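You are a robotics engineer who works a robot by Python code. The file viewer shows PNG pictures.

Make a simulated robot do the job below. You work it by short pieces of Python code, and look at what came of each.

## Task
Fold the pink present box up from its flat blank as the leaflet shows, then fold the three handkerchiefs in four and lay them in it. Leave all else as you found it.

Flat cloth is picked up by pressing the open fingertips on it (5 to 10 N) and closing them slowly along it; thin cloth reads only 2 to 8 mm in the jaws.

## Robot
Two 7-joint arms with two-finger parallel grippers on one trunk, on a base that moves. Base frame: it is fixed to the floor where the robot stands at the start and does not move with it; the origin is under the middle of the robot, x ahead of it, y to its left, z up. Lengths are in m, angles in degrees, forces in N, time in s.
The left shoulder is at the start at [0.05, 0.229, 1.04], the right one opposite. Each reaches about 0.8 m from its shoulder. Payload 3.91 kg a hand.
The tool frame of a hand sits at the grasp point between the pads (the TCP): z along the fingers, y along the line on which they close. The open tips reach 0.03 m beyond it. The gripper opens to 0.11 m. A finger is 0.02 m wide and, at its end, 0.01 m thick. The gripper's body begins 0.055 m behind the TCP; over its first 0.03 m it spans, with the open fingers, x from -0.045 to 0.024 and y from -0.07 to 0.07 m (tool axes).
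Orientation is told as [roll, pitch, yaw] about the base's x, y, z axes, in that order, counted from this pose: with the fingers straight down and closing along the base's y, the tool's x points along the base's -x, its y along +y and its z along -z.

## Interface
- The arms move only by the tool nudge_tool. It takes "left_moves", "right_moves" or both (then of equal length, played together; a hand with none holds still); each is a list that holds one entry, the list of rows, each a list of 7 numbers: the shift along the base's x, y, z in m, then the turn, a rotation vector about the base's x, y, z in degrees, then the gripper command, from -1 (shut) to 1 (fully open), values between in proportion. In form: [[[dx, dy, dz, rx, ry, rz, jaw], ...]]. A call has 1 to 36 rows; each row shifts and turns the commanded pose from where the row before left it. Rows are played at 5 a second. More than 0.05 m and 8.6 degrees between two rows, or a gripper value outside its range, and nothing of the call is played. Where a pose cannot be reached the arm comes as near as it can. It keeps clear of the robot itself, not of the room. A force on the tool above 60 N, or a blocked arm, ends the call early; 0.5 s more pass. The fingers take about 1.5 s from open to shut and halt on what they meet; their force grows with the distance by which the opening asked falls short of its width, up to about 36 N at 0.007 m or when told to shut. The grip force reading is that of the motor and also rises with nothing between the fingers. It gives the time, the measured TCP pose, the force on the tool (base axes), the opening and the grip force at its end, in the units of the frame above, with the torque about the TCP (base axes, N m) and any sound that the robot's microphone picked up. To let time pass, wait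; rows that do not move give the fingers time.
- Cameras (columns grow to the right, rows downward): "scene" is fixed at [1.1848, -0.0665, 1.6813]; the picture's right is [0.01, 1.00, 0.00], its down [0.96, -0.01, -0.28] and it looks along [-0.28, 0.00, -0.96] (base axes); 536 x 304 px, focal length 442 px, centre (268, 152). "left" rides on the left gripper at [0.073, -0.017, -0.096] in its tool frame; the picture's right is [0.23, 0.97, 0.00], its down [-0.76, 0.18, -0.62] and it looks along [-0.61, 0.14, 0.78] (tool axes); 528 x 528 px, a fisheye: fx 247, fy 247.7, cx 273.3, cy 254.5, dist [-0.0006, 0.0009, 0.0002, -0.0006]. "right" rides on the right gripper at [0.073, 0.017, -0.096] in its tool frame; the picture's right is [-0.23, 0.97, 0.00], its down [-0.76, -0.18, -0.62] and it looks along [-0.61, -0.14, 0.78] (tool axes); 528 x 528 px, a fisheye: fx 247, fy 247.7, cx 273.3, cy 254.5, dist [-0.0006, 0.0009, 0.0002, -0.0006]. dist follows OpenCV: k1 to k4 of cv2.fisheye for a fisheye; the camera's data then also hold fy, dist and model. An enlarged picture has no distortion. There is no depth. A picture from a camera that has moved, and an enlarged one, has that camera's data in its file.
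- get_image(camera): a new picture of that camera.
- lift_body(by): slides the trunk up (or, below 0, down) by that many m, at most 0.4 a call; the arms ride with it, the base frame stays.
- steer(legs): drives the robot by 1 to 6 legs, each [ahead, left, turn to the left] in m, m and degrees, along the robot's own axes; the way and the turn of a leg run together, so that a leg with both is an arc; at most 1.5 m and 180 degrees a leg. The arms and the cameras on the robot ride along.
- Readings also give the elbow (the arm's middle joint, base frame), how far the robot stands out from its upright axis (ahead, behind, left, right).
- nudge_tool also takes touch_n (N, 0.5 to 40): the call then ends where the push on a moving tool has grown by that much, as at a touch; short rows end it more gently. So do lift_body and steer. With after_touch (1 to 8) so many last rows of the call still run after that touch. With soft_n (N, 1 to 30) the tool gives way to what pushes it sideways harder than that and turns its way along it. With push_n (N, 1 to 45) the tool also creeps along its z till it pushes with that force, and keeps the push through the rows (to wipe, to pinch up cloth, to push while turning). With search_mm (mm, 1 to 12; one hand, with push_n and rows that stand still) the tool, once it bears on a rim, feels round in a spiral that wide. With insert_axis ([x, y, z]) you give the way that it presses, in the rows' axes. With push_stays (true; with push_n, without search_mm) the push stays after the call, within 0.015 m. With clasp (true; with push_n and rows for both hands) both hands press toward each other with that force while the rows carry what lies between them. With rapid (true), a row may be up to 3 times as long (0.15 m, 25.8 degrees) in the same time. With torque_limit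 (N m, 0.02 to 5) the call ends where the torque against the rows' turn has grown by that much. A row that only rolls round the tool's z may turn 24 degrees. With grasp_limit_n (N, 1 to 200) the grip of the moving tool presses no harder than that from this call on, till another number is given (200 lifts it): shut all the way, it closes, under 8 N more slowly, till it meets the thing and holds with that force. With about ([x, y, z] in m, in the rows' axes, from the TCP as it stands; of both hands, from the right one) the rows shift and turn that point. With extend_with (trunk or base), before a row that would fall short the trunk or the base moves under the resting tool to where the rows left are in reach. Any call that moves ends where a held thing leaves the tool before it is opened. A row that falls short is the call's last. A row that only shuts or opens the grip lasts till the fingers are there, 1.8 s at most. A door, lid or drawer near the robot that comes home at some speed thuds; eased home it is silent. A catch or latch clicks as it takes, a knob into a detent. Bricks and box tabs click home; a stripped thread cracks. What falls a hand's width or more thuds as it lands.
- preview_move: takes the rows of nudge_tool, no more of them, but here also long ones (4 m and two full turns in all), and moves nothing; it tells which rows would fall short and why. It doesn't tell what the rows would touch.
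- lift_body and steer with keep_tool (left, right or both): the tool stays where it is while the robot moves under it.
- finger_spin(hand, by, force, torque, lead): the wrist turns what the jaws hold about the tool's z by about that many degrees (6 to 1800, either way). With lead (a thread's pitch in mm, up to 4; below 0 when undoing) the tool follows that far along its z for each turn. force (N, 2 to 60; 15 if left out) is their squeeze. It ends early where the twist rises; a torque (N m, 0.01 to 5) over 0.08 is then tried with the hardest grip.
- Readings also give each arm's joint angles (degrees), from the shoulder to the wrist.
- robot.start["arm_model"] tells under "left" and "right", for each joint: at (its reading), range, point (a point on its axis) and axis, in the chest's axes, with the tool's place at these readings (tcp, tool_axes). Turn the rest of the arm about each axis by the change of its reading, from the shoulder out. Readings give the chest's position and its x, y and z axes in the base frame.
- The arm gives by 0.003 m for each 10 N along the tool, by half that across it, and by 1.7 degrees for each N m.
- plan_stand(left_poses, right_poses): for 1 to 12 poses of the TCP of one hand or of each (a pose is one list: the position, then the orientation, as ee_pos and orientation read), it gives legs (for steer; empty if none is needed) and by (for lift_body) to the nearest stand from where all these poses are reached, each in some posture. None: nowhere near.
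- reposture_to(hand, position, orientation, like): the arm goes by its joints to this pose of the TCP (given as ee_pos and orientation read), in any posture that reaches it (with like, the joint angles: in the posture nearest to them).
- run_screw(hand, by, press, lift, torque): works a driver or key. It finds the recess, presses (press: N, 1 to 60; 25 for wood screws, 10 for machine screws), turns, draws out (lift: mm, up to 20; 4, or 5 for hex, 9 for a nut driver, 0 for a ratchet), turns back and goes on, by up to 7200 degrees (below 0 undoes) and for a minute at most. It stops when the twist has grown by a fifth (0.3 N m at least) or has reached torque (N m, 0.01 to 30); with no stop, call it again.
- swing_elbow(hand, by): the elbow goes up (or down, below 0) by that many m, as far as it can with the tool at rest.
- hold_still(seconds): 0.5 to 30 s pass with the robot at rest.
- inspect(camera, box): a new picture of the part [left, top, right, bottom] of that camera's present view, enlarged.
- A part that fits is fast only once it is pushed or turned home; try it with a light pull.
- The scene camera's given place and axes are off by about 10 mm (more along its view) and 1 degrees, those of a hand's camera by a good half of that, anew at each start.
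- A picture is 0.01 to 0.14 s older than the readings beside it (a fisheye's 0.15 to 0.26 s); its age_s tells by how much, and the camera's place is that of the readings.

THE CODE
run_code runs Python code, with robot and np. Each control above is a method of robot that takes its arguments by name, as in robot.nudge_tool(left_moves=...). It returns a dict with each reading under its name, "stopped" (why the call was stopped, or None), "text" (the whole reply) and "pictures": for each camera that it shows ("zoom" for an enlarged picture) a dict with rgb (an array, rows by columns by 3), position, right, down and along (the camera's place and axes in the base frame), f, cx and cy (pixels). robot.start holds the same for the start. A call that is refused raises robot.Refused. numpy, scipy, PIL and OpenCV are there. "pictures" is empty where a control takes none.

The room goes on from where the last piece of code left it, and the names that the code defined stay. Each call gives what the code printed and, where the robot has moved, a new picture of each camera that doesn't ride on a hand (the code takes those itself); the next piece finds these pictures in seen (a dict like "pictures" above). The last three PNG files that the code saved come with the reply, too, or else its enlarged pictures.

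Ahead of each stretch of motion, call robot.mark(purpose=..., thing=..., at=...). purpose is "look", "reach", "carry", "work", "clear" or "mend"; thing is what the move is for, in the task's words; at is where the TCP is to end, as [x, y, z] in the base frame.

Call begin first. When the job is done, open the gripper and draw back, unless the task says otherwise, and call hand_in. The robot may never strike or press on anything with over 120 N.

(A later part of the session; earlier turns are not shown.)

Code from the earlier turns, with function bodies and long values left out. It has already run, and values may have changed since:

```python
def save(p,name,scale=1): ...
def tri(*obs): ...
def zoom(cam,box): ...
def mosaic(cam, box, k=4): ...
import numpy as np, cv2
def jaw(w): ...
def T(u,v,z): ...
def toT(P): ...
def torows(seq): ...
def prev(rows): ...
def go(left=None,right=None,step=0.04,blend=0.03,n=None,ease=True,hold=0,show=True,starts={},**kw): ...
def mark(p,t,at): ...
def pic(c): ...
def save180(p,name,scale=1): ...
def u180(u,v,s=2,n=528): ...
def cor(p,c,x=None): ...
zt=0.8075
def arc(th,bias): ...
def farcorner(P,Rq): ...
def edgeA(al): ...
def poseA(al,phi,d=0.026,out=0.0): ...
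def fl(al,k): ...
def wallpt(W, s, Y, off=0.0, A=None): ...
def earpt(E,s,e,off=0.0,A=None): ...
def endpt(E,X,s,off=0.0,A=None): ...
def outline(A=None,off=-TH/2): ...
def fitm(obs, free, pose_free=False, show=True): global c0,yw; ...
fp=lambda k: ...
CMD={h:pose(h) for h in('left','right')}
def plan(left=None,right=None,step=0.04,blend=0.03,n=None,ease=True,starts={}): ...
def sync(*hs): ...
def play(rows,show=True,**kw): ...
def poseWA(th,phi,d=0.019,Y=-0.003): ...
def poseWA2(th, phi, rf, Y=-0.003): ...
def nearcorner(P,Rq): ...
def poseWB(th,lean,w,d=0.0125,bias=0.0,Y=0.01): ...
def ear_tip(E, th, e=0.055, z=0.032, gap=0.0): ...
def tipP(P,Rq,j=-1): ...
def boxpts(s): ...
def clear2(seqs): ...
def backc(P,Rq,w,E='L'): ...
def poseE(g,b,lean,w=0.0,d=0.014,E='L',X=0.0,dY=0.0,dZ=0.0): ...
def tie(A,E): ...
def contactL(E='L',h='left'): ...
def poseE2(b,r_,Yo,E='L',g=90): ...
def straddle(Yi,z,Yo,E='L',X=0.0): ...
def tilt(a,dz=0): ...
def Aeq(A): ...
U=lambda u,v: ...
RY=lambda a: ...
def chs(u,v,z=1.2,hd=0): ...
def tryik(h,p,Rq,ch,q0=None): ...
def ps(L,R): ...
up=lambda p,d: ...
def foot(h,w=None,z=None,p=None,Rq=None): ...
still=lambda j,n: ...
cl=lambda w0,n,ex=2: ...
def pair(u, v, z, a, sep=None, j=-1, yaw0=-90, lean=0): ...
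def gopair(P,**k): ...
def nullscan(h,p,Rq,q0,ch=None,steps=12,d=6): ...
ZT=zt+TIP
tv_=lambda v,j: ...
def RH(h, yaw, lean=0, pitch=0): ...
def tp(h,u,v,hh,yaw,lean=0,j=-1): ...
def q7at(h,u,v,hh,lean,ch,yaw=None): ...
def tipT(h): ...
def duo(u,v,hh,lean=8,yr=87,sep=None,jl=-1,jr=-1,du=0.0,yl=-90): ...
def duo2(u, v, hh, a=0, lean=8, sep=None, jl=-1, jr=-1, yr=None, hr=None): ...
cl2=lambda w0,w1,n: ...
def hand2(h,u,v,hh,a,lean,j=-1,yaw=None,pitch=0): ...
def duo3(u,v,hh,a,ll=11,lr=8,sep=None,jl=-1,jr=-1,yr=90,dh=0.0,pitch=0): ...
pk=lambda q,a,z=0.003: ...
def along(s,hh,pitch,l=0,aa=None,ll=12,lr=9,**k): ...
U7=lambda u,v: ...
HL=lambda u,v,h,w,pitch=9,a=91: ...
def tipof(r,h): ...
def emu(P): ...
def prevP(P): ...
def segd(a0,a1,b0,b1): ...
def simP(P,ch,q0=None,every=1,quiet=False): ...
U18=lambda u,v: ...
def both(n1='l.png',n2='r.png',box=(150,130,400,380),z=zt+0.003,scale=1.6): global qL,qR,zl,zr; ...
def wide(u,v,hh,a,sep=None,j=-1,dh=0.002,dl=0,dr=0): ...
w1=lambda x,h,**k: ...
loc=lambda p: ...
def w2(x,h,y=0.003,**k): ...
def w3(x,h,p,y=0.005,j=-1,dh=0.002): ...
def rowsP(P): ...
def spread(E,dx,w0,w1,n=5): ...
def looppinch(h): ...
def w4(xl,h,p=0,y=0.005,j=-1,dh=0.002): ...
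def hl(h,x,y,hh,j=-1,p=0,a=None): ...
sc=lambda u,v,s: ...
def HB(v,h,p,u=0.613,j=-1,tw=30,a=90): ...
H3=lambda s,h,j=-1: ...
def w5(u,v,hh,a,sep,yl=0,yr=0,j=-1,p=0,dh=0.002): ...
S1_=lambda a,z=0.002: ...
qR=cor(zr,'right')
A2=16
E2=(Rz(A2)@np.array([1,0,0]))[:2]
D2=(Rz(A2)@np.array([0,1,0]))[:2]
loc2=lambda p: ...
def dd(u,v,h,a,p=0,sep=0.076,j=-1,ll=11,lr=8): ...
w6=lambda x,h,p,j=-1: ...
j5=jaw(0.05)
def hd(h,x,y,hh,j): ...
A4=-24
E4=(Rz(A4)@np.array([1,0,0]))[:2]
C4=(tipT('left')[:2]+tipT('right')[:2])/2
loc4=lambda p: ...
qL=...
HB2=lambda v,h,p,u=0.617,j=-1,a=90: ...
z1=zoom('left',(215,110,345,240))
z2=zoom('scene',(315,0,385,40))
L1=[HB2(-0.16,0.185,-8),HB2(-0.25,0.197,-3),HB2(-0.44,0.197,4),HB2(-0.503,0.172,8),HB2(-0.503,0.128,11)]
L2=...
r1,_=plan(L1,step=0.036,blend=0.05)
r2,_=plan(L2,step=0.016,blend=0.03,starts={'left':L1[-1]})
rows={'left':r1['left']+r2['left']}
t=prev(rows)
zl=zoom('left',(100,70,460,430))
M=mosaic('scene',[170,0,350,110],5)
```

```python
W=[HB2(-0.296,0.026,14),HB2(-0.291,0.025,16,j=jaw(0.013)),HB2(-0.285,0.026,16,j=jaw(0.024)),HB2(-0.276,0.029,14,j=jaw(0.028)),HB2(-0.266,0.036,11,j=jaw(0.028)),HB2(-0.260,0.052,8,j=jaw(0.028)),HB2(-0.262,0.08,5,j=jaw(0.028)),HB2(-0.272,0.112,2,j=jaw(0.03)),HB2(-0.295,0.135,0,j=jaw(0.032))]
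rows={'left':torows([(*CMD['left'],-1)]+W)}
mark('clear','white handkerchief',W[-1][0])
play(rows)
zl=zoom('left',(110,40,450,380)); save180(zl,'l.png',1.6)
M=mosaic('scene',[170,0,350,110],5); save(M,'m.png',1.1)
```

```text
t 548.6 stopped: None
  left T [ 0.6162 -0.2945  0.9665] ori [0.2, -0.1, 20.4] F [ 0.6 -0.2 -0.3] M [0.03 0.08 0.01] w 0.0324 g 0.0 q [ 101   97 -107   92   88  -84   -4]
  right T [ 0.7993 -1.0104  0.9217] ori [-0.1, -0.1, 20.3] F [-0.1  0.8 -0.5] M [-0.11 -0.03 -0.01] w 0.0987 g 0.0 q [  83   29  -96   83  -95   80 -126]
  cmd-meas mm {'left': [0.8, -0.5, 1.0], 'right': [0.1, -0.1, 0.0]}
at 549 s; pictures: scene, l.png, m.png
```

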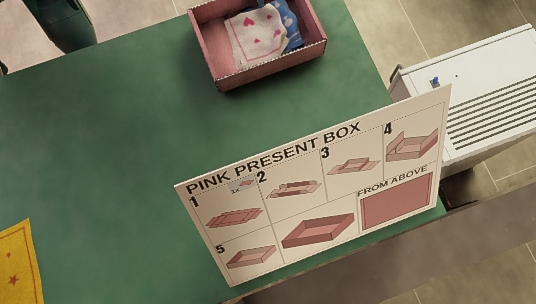

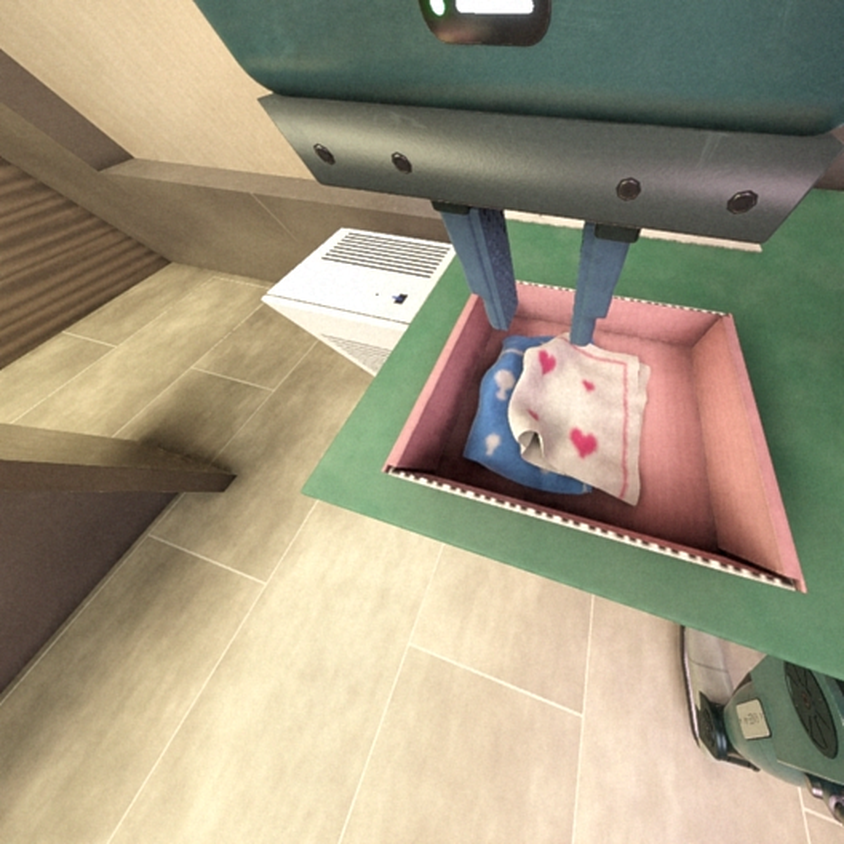

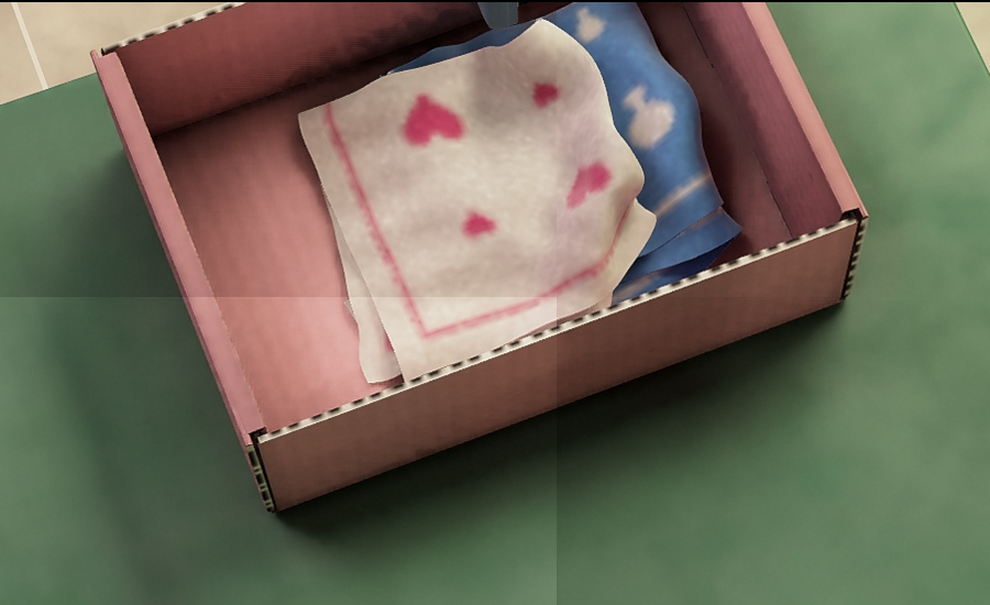

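```python
z1=zoom('left',(170,110,300,240)); save180(z1,'z1.png',1.8)
z2=zoom('scene',(215,0,305,51)); save(z2,'z2.png',1.8)
```

```text
at 549 s; pictures: z1.png, z2.png
```

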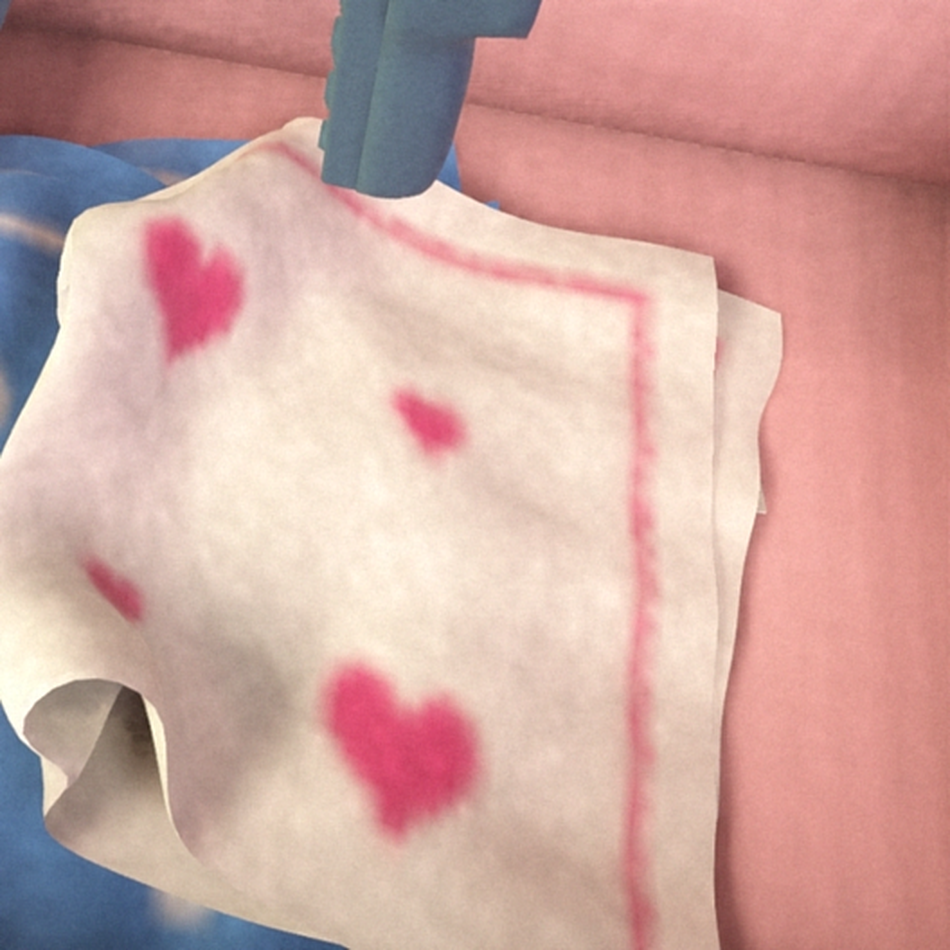

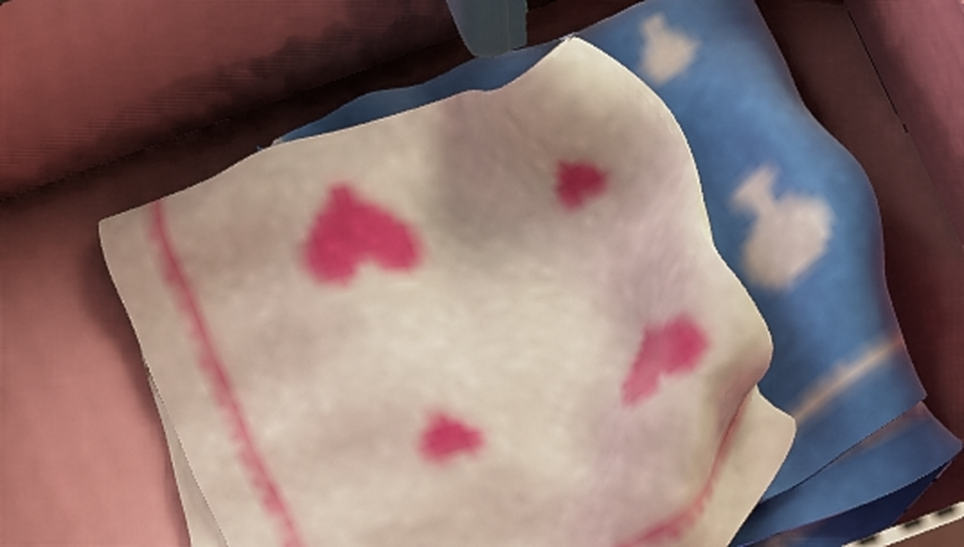

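```python
qa=cor(z1,'left'); qb=cor(z2,'scene')
for n,a,b in (('near peak',(135,690),(572,38)),('far peak',(305,118),(795,420)),('big',(400,745),(360,235)),('small',(430,422),(450,438)),('h3',(115,590),(581,184)),('h4',(190,285),(668,355))):
    X,e=tri((qa,*u180(*a,1.8)),(qb,*sc(*b,1.8))); print(n,(toT(X)-[0,0,zt]).round(3),e.round(4))
```

```text
near peak [ 0.576 -0.291  0.057] [0.0072 0.0072]
far peak [ 0.664 -0.288  0.051] [0.0154 0.0154]
big [ 0.582 -0.332  0.024] [0.0008 0.0008]
small [ 0.629 -0.33   0.02 ] [0.0008 0.0008]
h3 [ 0.591 -0.289  0.03 ] [0.001 0.001]
h4 [ 0.636 -0.288  0.036] [0.0018 0.0018]
at 549 s; pictures: none, as the robot has not moved
```

```python
pr=pic('right'); qr=cor(pr,'right'); save180(pr,'r0.png',1.6)
j=jaw(0.036)
def hy(h,u,v,hh,p=0,j_=None,a=0): return hand2(h,u,v,hh,a,0,j if j_ is None else j_,-90,p)
L=[(T(0.66,-0.52,ZT+0.125),RY(-28),j),hy('left',0.78,-0.78,0.09,-6,a=22),hy('left',0.85,-0.893,0.05,-12),hy('left',0.854,-0.897,0.03,-12)]
R=[hy('right',0.835,-1.085,0.075,-6,a=35,j_=jaw(0.06)),hy('right',0.848,-1.10,0.05,-12),hy('right',0.850,-1.10,0.032,-12)]
rows,seqs=plan(L,R,step=0.045,blend=0.05); t=prev(rows); print(len(rows['left']),t,clear2(seqs).min())
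if 'every row' in t and clear2(seqs).min()>0.03:
    mark('reach','yellow handkerchief',L[-1][0])
    play(rows)
    both(box=(130,110,420,400),z=zt+0.002)
```

```text
18 every row is in reach 0.058624904431882854
t 552.8 stopped: None
  left T [ 0.8478 -0.8971  0.8616] ori [12.2, 0.0, -69.5] F [ 0.2 -0.2 -0.3] M [0.03 0.01 0.  ] w 0.0354 g 0.0 q [  82    0 -109   56   82  -64  -28]
  right T [ 0.845  -1.1003  0.8637] ori [11.8, 0.3, -69.7] F [-0.2  0.5 -0.1] M [-0.06 -0.03 -0.01] w 0.0352 g 0.0 q [  75   38  -94   79 -108   66  -45]
  cmd-meas mm {'left': [1.0, 0.1, 0.4], 'right': [-0.2, 0.3, 0.3]}
at 553 s; pictures: scene, r0.png, l.png, r.png
```

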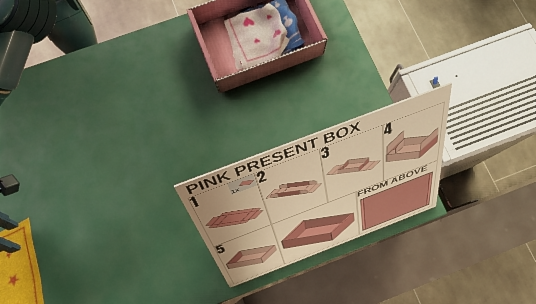

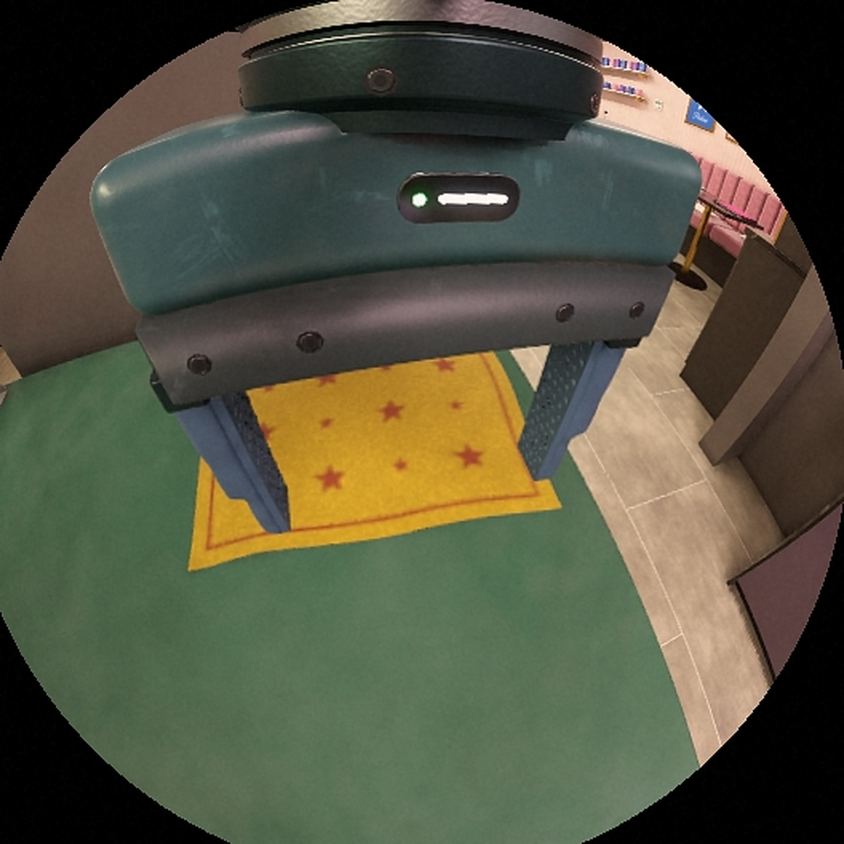

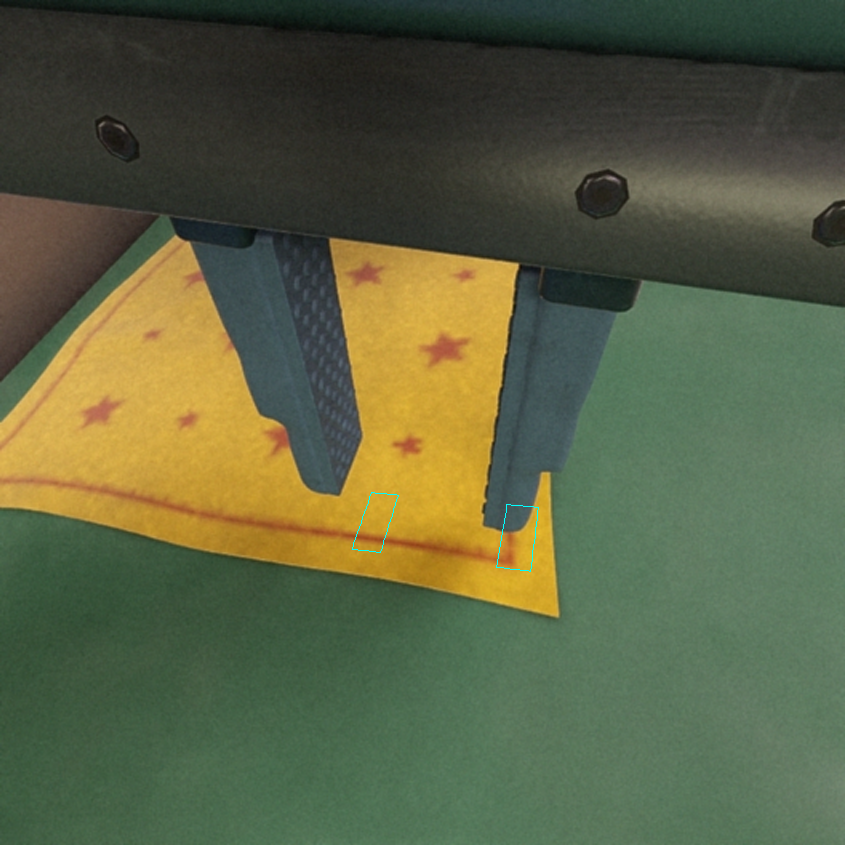

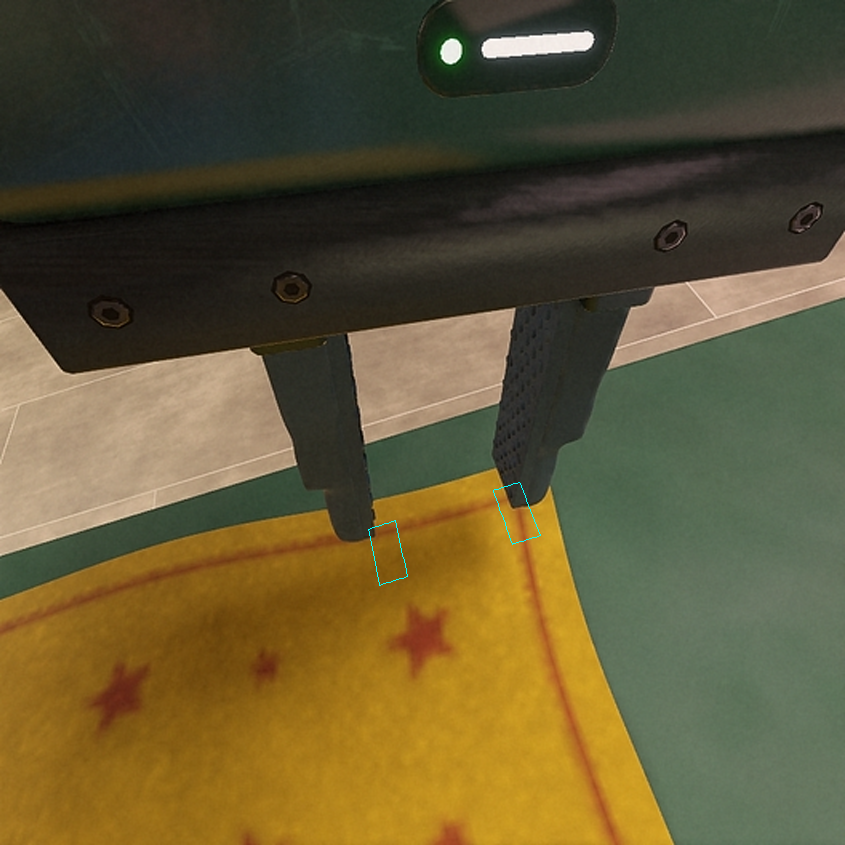

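```python
L=[hy('left',0.857,-0.897,0.0095,-12)]; R=[hy('right',0.853,-1.10,0.0115,-12)]
mark('reach','yellow handkerchief',L[-1][0])
go(L,R,n=3,show=False)
mark('work','yellow handkerchief',hy('left',0.697,-0.852,0.006,-12)[0])
play({'left':still(j,4),'right':still(j,4)},push_n=4,show=False)
d=np.array([-0.16,0.045,0]); ws=np.array([1,2,3,4,4,4,4,4,3,2,1.]); ws/=ws.sum()
rr=[tv_(d*w,j) for w in ws]
r=play({'left':rr,'right':rr},push_n=4)
tl,tr=tipT('left'),tipT('right'); print(tl,tr)
if not r['stopped']:
    L=[hy('left',tl[0]+0.002,tl[1],0.03,-11),hy('left',tl[0]+0.06,tl[1]-0.002,0.04,-3),hy('left',tl[0]+0.083,tl[1]-0.003,0.03,0)]
    R=[hy('right',tr[0]+0.002,tr[1],0.032,-11),hy('right',tr[0]+0.06,tr[1]-0.002,0.042,-3),hy('right',tr[0]+0.083,tr[1]-0.003,0.032,0)]
    mark('reach','yellow handkerchief',L[-1][0])
    go(L,R,step=0.028,blend=0.02); sync()
    both(box=(110,110,430,430),z=zt+0.002)
```

```text
t 557.5 stopped: None
  left T [ 0.6949 -0.8535  0.8374] ori [12.4, -0.3, -69.5] F [ 3.  -1.2 12.9] M [0.01 0.25 0.03] w 0.0345 g 0.2 q [  82   16 -114  101   63  -66    5]
  right T [ 0.692  -1.0545  0.8399] ori [12.4, 0.2, -69.8] F [ 2.5 -0.2 14.2] M [-0.08  0.18 -0.02] w 0.0343 g 0.0 q [  68   47  -98  114 -126   71  -16]
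  cmd-meas mm {'left': [0.0, 0.0, 0.0], 'right': [0.0, 0.0, 0.0]}
[ 0.7003 -0.8536  0.0055] [ 0.6974 -1.0544  0.008 ]
t 559.4 stopped: None
  left T [ 0.7808 -0.8554  0.8561] ori [-0.5, 0.5, -70.0] F [ 0.6 -0.5 -0.1] M [0.05 0.09 0.  ] w 0.0354 g 0.0 q [  81   10 -105   72   86  -72  -27]
  right T [ 0.778  -1.0575  0.858 ] ori [-0.2, -0.1, -69.6] F [ 0.   0.6 -0.3] M [-0.09  0.01  0.  ] w 0.0352 g 0.0 q [  73   36  -92   86 -103   77  -39]
  cmd-meas mm {'left': [2.5, -1.2, 6.4], 'right': [2.4, 0.1, 6.5]}
at 559 s; pictures: scene, l.png, r.png
```

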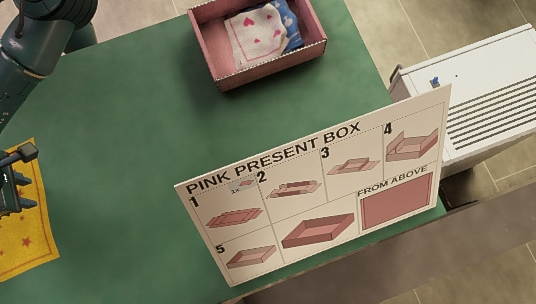

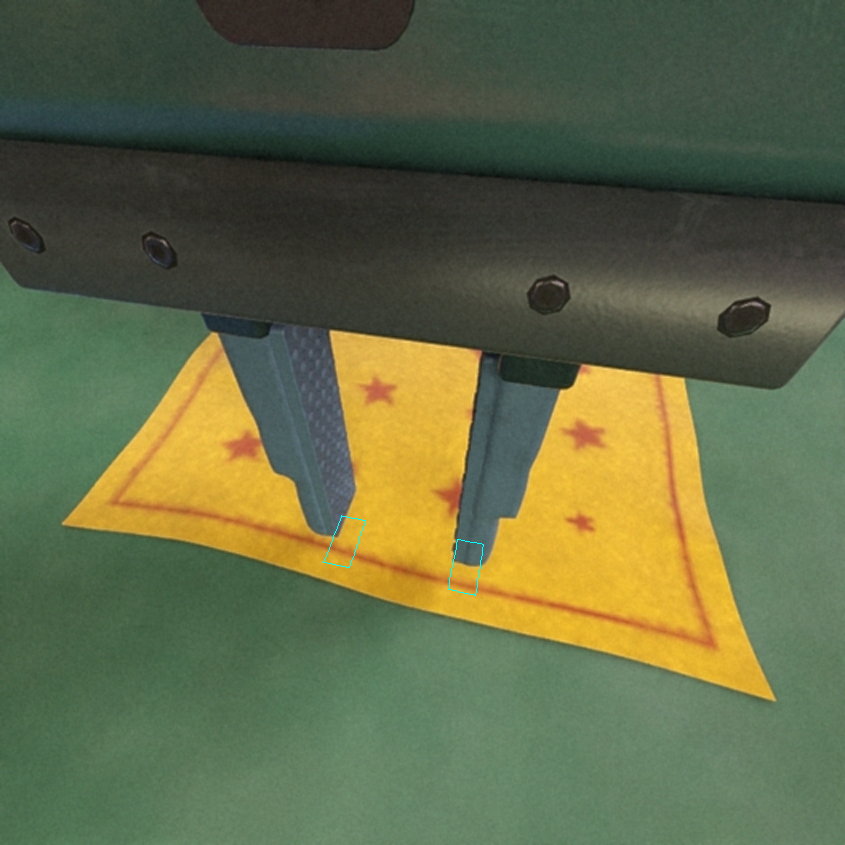

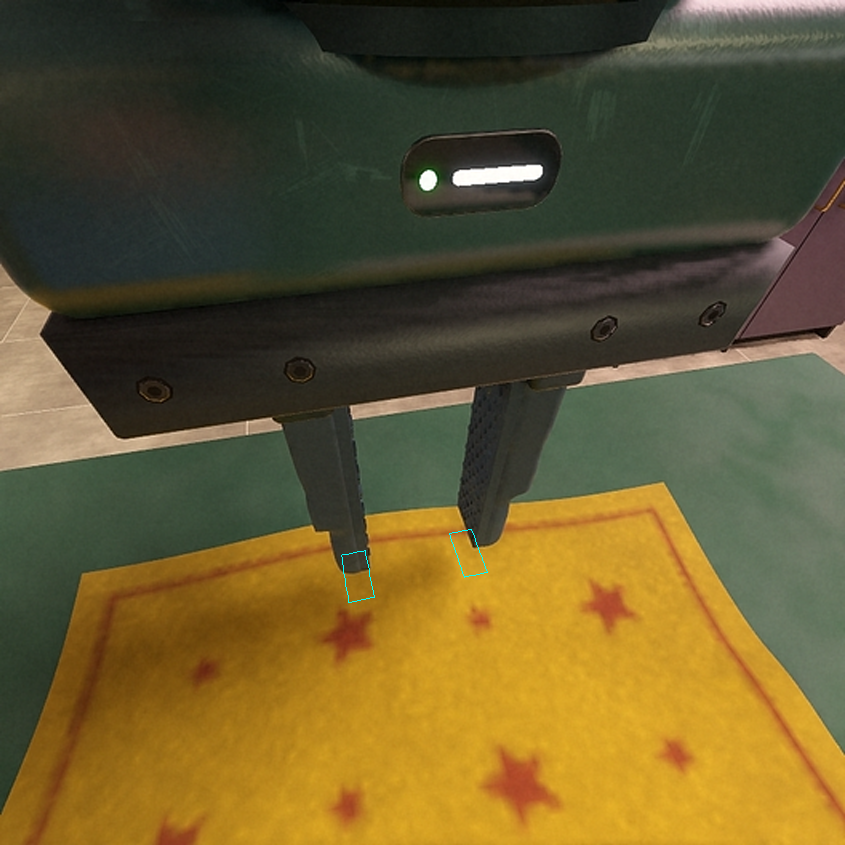

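```python
a,b,e=[pk(qL,U(*x),0.0015) for x in ((61,524),(776,701),(400,603))]; print('L',a,b,(a+b)/2,e)
c,d,f=[pk(qR,U(*x),0.004) for x in ((82,573),(664,483),(410,509))]; print('R',c,d,(c+d)/2,f,(pk(qR,U(349,635),0.004)+pk(qR,U(480,619),0.004))/2)
print(tipT('left'),tipT('right'))
```

```text
L [ 0.9104 -0.8383] [ 0.6626 -0.8324] [ 0.7865 -0.8354] [ 0.7777 -0.8368]
R [ 0.9011 -1.0804] [ 0.6596 -1.07  ] [ 0.7803 -1.0752] [ 0.7735 -1.0814] [ 0.7833 -1.0322]
[ 0.7806 -0.8552  0.0236] [ 0.7779 -1.0576  0.0255]
at 559 s; pictures: none, as the robot has not moved
```

```python
L=[hy('left',0.785,-0.856,0.006)]; R=[hy('right',0.7815,-1.062,0.008)]
mark('reach','yellow handkerchief',L[-1][0])
go(L,R,n=3,show=False)
mark('work','yellow handkerchief',L[-1][0]-[0,0,0.006])
play({'left':still(j,4),'right':still(j,4)},push_n=7,show=False)
r=play({'left':cl2(0.036,0.016,4),'right':cl2(0.036,0.016,4)},push_n=7,grasp_limit_n=36)
both(box=(110,110,430,430),z=zt+0.002)
S=float(np.linalg.norm(tipT('left')[:2]-tipT('right')[:2]))-0.0015; C2=np.array([0.715,-0.83]); print(S)
Pa=[w5(0.78,-0.958,0.04,-1,S),w5(0.75,-0.945,0.13,2,S,p=3),w5(0.64,-0.895,0.155,11,S,p=10),w6(-0.146,0.136,13)]
Pb=[w6(-0.142,0.122,13),w6(-0.10,0.101,13),w6(-0.056,0.068,13),w6(-0.018,0.032,12),w6(0,0.013,12)]
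prevP(Pa+Pb); _=simP(Pa+Pb,None)
```

```text
t 564.0 stopped: None
  left T [ 0.786  -0.8563  0.8326] ori [0.3, -0.2, -69.5] F [0.8 0.8 7.7] M [0.11 0.12 0.  ] w 0.0018 g 31.2 q [  79    9 -107   68   86  -68  -28]
  right T [ 0.782  -1.0621  0.835 ] ori [0.2, 0.4, -69.6] F [-1.   0.9  6.7] M [-0.09  0.02 -0.02] w 0.0018 g 36.2 q [  71   35  -93   83 -104   74  -41]
  cmd-meas mm {'left': [0.0, 0.0, 0.0], 'right': [0.0, 0.0, 0.0]}
0.20409045104035387
every row is in reach
0 [  83   11 -106   73   88  -72  -27] [  74   37  -92   87 -102   79  -38] err 0.000 0.000 ff,fh,hf,hh [0.204 0.204 0.204 0.204] hands 0.060
1 [  92   18 -101   87   95  -81  -19] [ 82  39 -88  96 -94  90 -36] err 0.000 0.000 ff,fh,hf,hh [0.204 0.204 0.204 0.204] hands 0.060
2 [  95   33 -100  117  100  -81    3] [ 83  36 -87 110 -86  96 -27] err 0.000 0.000 ff,fh,hf,hh [0.204 0.204 0.204 0.204] hands 0.060
3 [  92   40 -103  132   97  -77   15] [ 81  32 -89 117 -86  95 -21] err 0.000 0.000 ff,fh,hf,hh [0.204 0.204 0.204 0.204] hands 0.059
4 [  91   40 -104  130   94  -76   14] [ 80  31 -90 115 -88  94 -22] err 0.000 0.000 ff,fh,hf,hh [0.204 0.204 0.204 0.204] hands 0.059
5 [  89   41 -105  122   94  -75    5] [ 78  27 -91 105 -90  93 -28] err 0.000 0.000 ff,fh,hf,hh [0.204 0.204 0.204 0.204] hands 0.059
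6 [  86   40 -107  112   93  -74   -4] [ 76  22 -92  91 -92  91 -36] err 0.000 0.000 ff,fh,hf,hh [0.204 0.204 0.204 0.204] hands 0.059
7 [  82   38 -108  102   91  -71  -11] [ 74  17 -93  79 -95  87 -43] err 0.000 0.000 ff,fh,hf,hh [0.204 0.204 0.204 0.204] hands 0.059
8 [  80   36 -108   96   92  -70  -15] [ 72  13 -94  71 -96  86 -47] err 0.000 0.000 ff,fh,hf,hh [0.204 0.204 0.204 0.204] hands 0.059
at 564 s; pictures: scene, l.png, r.png
```

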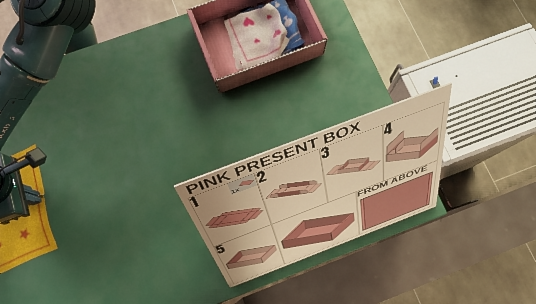

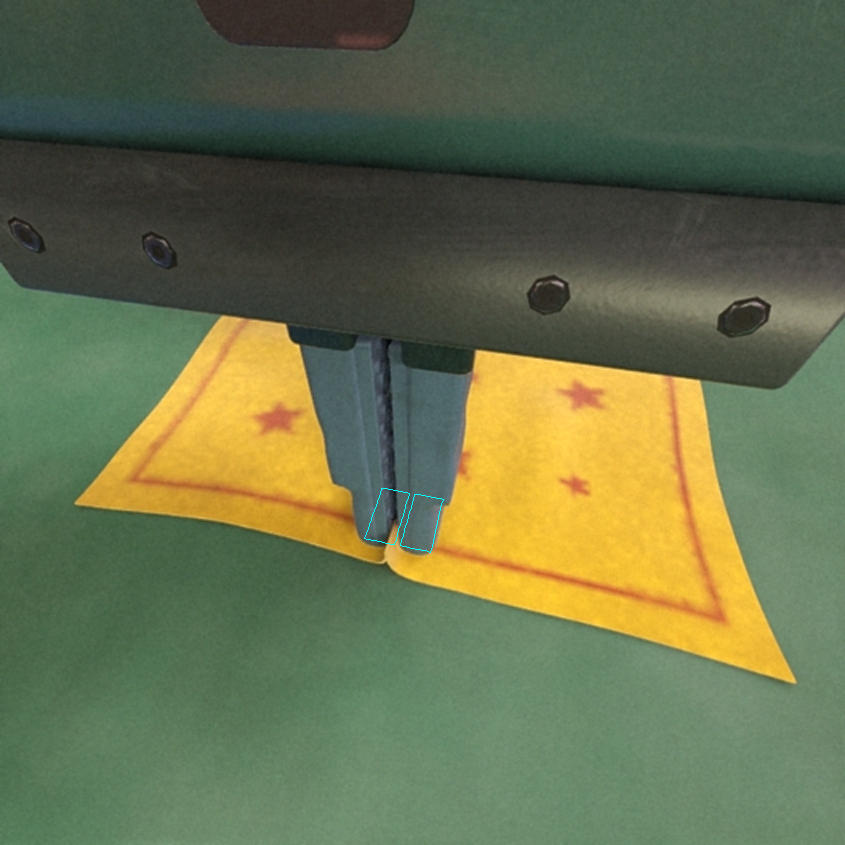

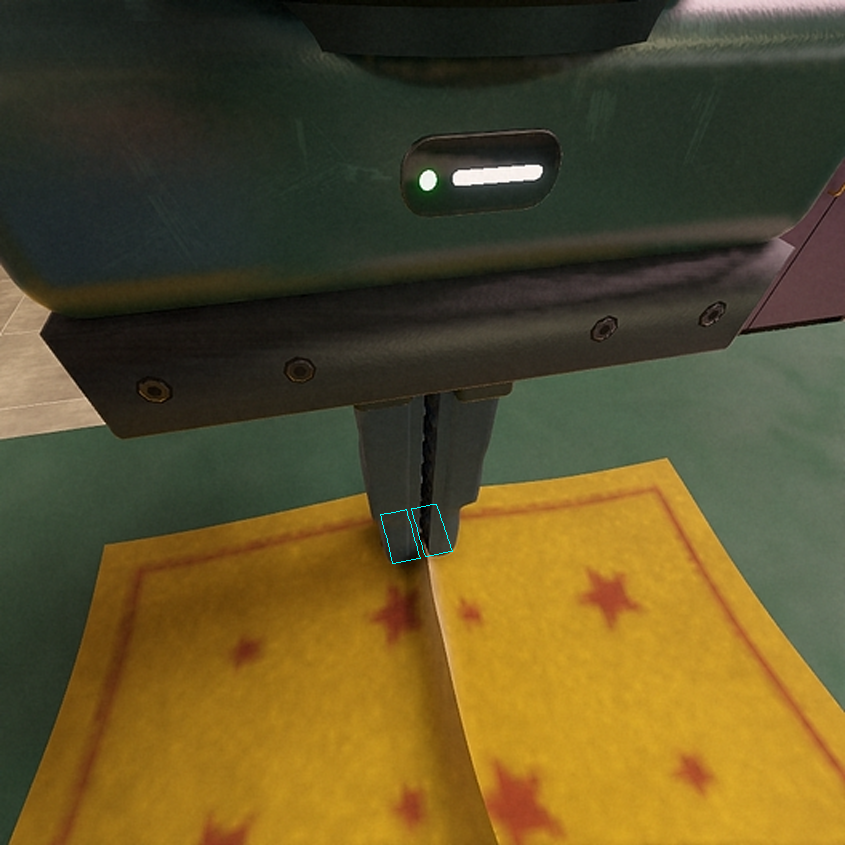

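```python
Pa[-1]=w6(-0.146,0.142,13)
rows,seqs=gopair(Pa,step=0.028,blend=0.05); print(len(rows['left']))
mark('work','yellow handkerchief',Pa[-1][0][0])
play(rows); sync()
both(box=(150,80,400,330))
M=mosaic('scene',[0,20,100,130],6); save(M,'m.png',1.2)
```

```text
15
t 567.5 stopped: None
  left T [ 0.5517 -0.7704  0.9705] ori [-13.2, -0.2, -53.7] F [ 1.1 -0.8 -0.1] M [ 0.11  0.14 -0.06] w 0.0018 g 31.8 q [  92   41 -102  132   97  -77   16]
  right T [ 0.6083 -0.9668  0.9711] ori [-13.3, -0.4, -54.1] F [ 0.1  0.7 -0.5] M [-0.08  0.01 -0.01] w 0.0018 g 35.8 q [ 80  31 -88 117 -86  96 -20]
  cmd-meas mm {'left': [0.3, -0.2, 3.4], 'right': [-0.1, -0.0, 4.8]}
at 568 s; pictures: scene, l.png, r.png, m.png
```

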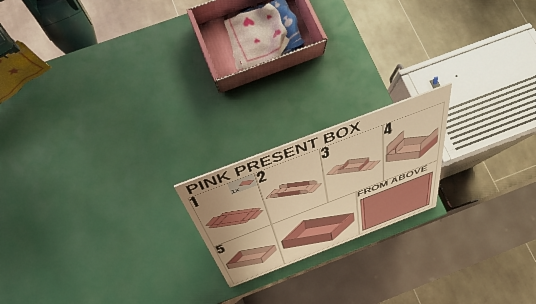

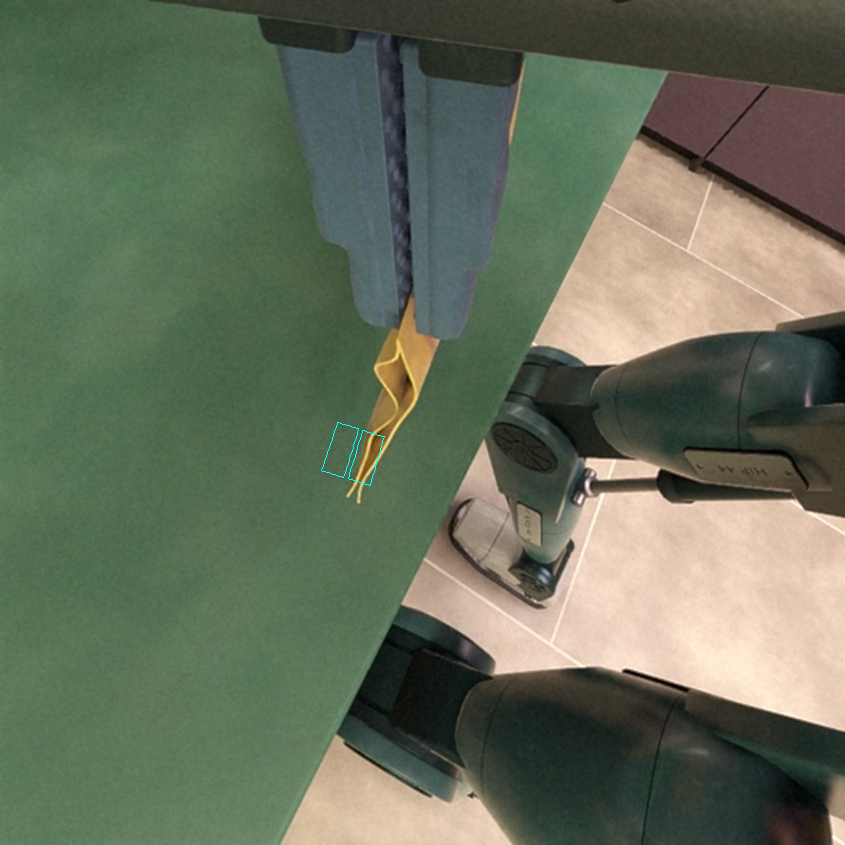

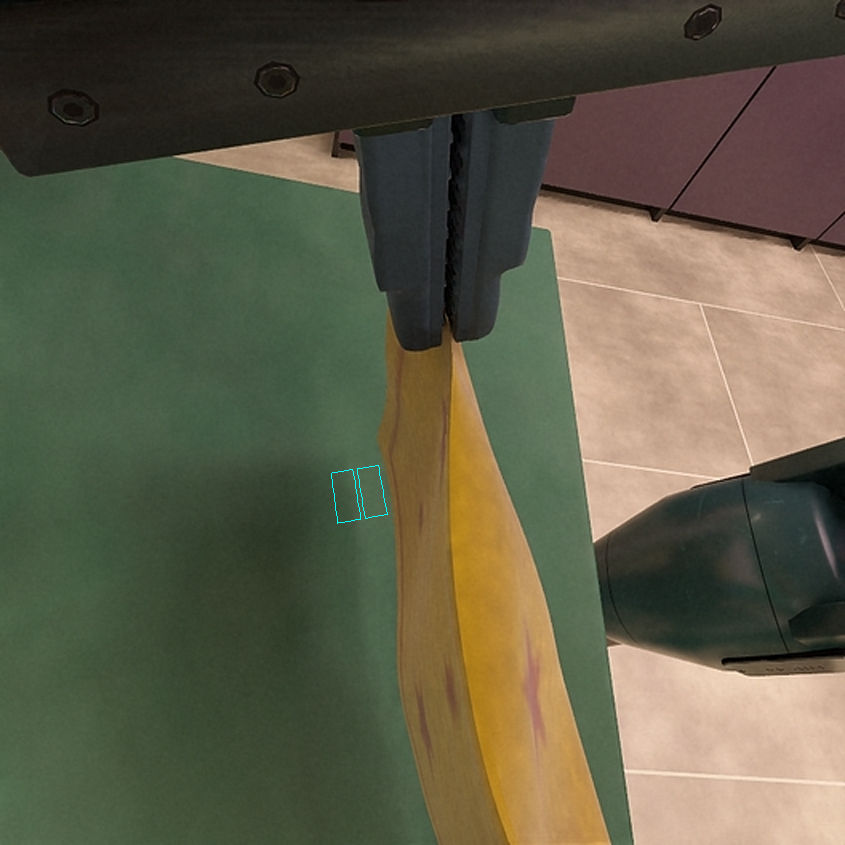

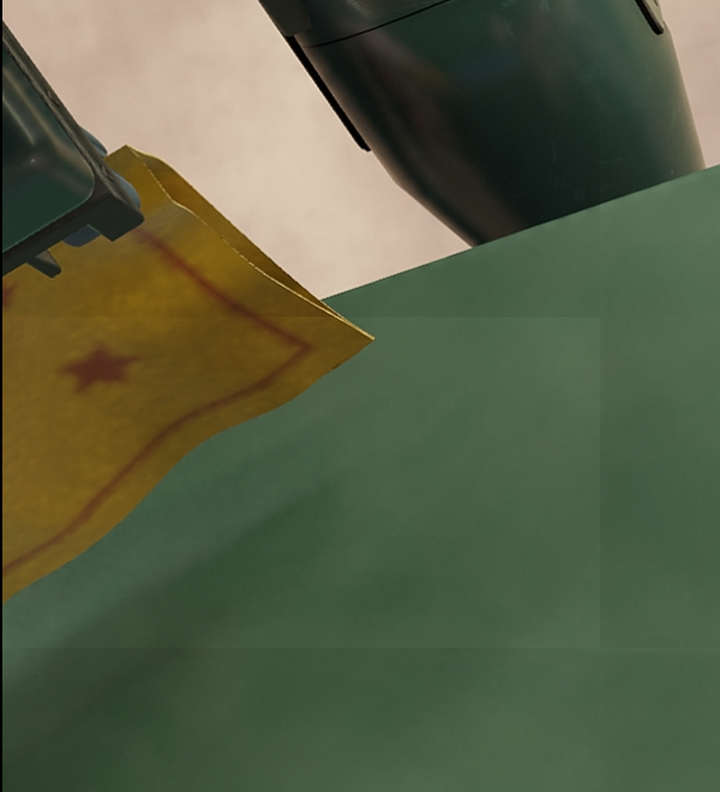

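```python
Pb=[w6(-0.138,0.120,13),w6(-0.10,0.101,13),w6(-0.056,0.068,13),w6(-0.018,0.032,12),w6(0,0.013,12)]
rows,seqs=gopair(Pb,step=0.017,blend=0.025); print(len(rows['left']))
mark('work','yellow handkerchief',Pb[-1][0][0])
play(rows)
both(box=(90,90,450,450))
```

```text
14
t 571.5 stopped: None
  left T [ 0.6919 -0.7306  0.8443] ori [-12.0, 0.2, -53.9] F [ 0.8 -0.8 -0.1] M [ 0.08  0.11 -0.05] w 0.0018 g 31.7 q [  80   36 -108   96   91  -70  -15]
  right T [ 0.7477 -0.9269  0.8473] ori [-11.8, 0.2, -53.5] F [ 0.   0.6 -0.2] M [-0.08 -0.01 -0.02] w 0.0018 g 36.7 q [ 72  14 -94  72 -96  86 -47]
  cmd-meas mm {'left': [-0.0, 0.1, 0.7], 'right': [0.4, 0.2, -0.3]}
at 571 s; pictures: scene, l.png, r.png
```

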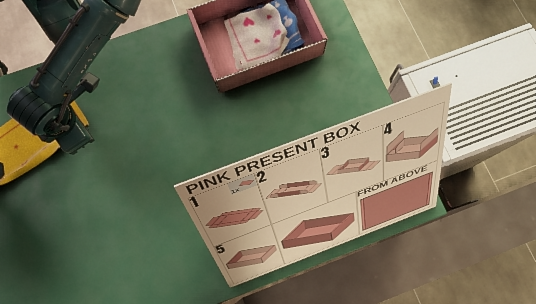

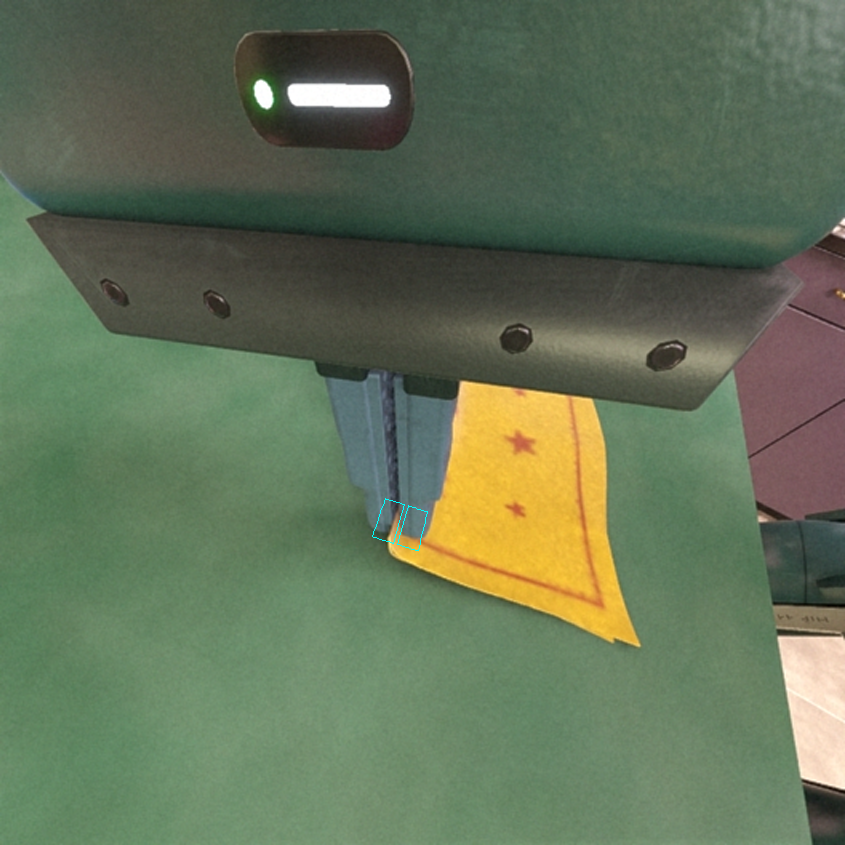

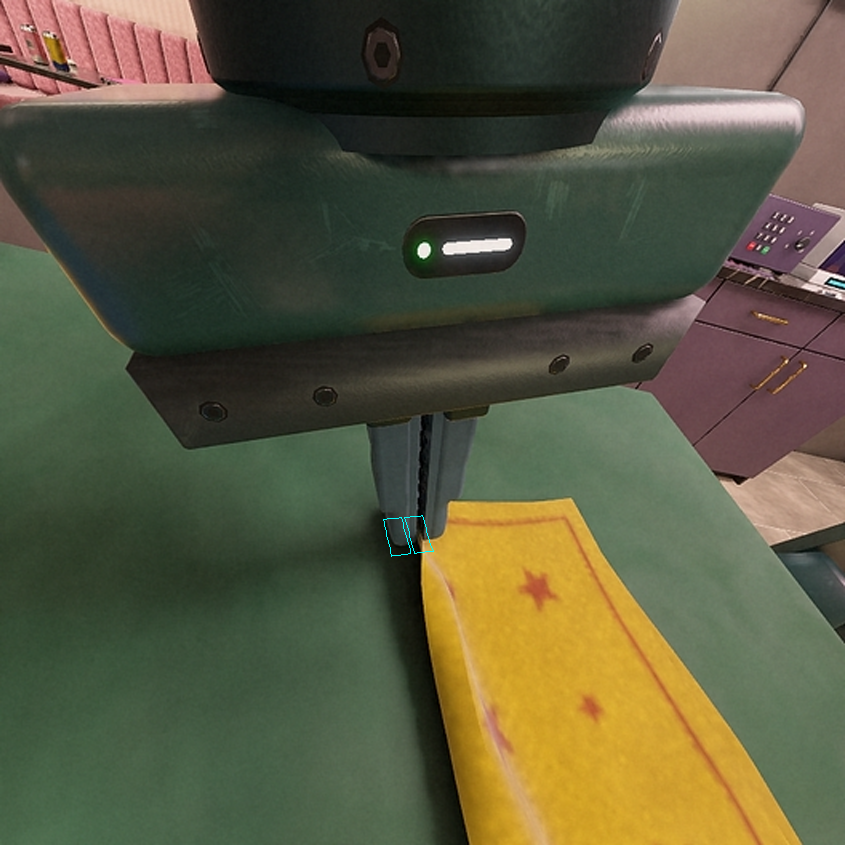

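```python
print(loc2(pk(qL,U(641,646),0.002)),loc2(pk(qL,U(613,641),0.002)),loc2(pk(qR,U(571,498),0.004)))
P=[w6(0.004,0.009,12),w6(0.010,0.008,12,jaw(0.013)),w6(0.016,0.008,11,jaw(0.024)),w6(0.023,0.011,9,jaw(0.028)),w6(0.026,0.024,7,jaw(0.030))]
rows=rowsP(P)
cm=C2-0.046*E2-0.003*D2
Q=[w5(*(C2+0.02*E2),0.055,A2-4,0.21,-5,10,j=jaw(0.035),p=3),dd(*(cm+0.02*E2),0.07,-32,sep=0.19,j=j5,ll=5,lr=4),dd(*cm,0.06,-68,sep=0.11,j=j5),dd(*cm,0.036,-74,sep=0.082,j=j5)]
r2,seqs=gopair(Q,step=0.04,blend=0.03,starts={'left':P[-1][0],'right':P[-1][1]})
rows={h:rows[h]+r2[h] for h in rows}; t=prev(rows); print(len(rows['left']),t,clear2(seqs).min())
if 'every row' in t and clear2(seqs).min()>0.01:
    mark('reach','yellow handkerchief',Q[-1][0][0])
    play(rows)
    both(box=(100,80,440,420))
```

```text
[-0.1097  0.1235] [-0.0972  0.1249] [-0.1066 -0.1151]
33 every row is in reach 0.0197107867816411
t 578.5 stopped: None
  left T [ 0.7158 -0.8326  0.8673] ori [0.1, -10.7, -143.9] F [ 1.  -0.5  0. ] M [ 0.05  0.15 -0.02] w 0.0501 g 0.0 q [  81   20 -104   86   94  -74  -98]
  right T [ 0.6279 -0.8574  0.8707] ori [0.1, -7.7, 36.4] F [-0.2  0.4  0.1] M [-0.05 -0.02 -0.01] w 0.0497 g 0.0 q [  74   14 -102  109 -117   80  -97]
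  cmd-meas mm {'left': [-0.2, -0.3, 0.7], 'right': [0.9, -0.4, 0.6]}
at 579 s; pictures: scene, l.png, r.png
```

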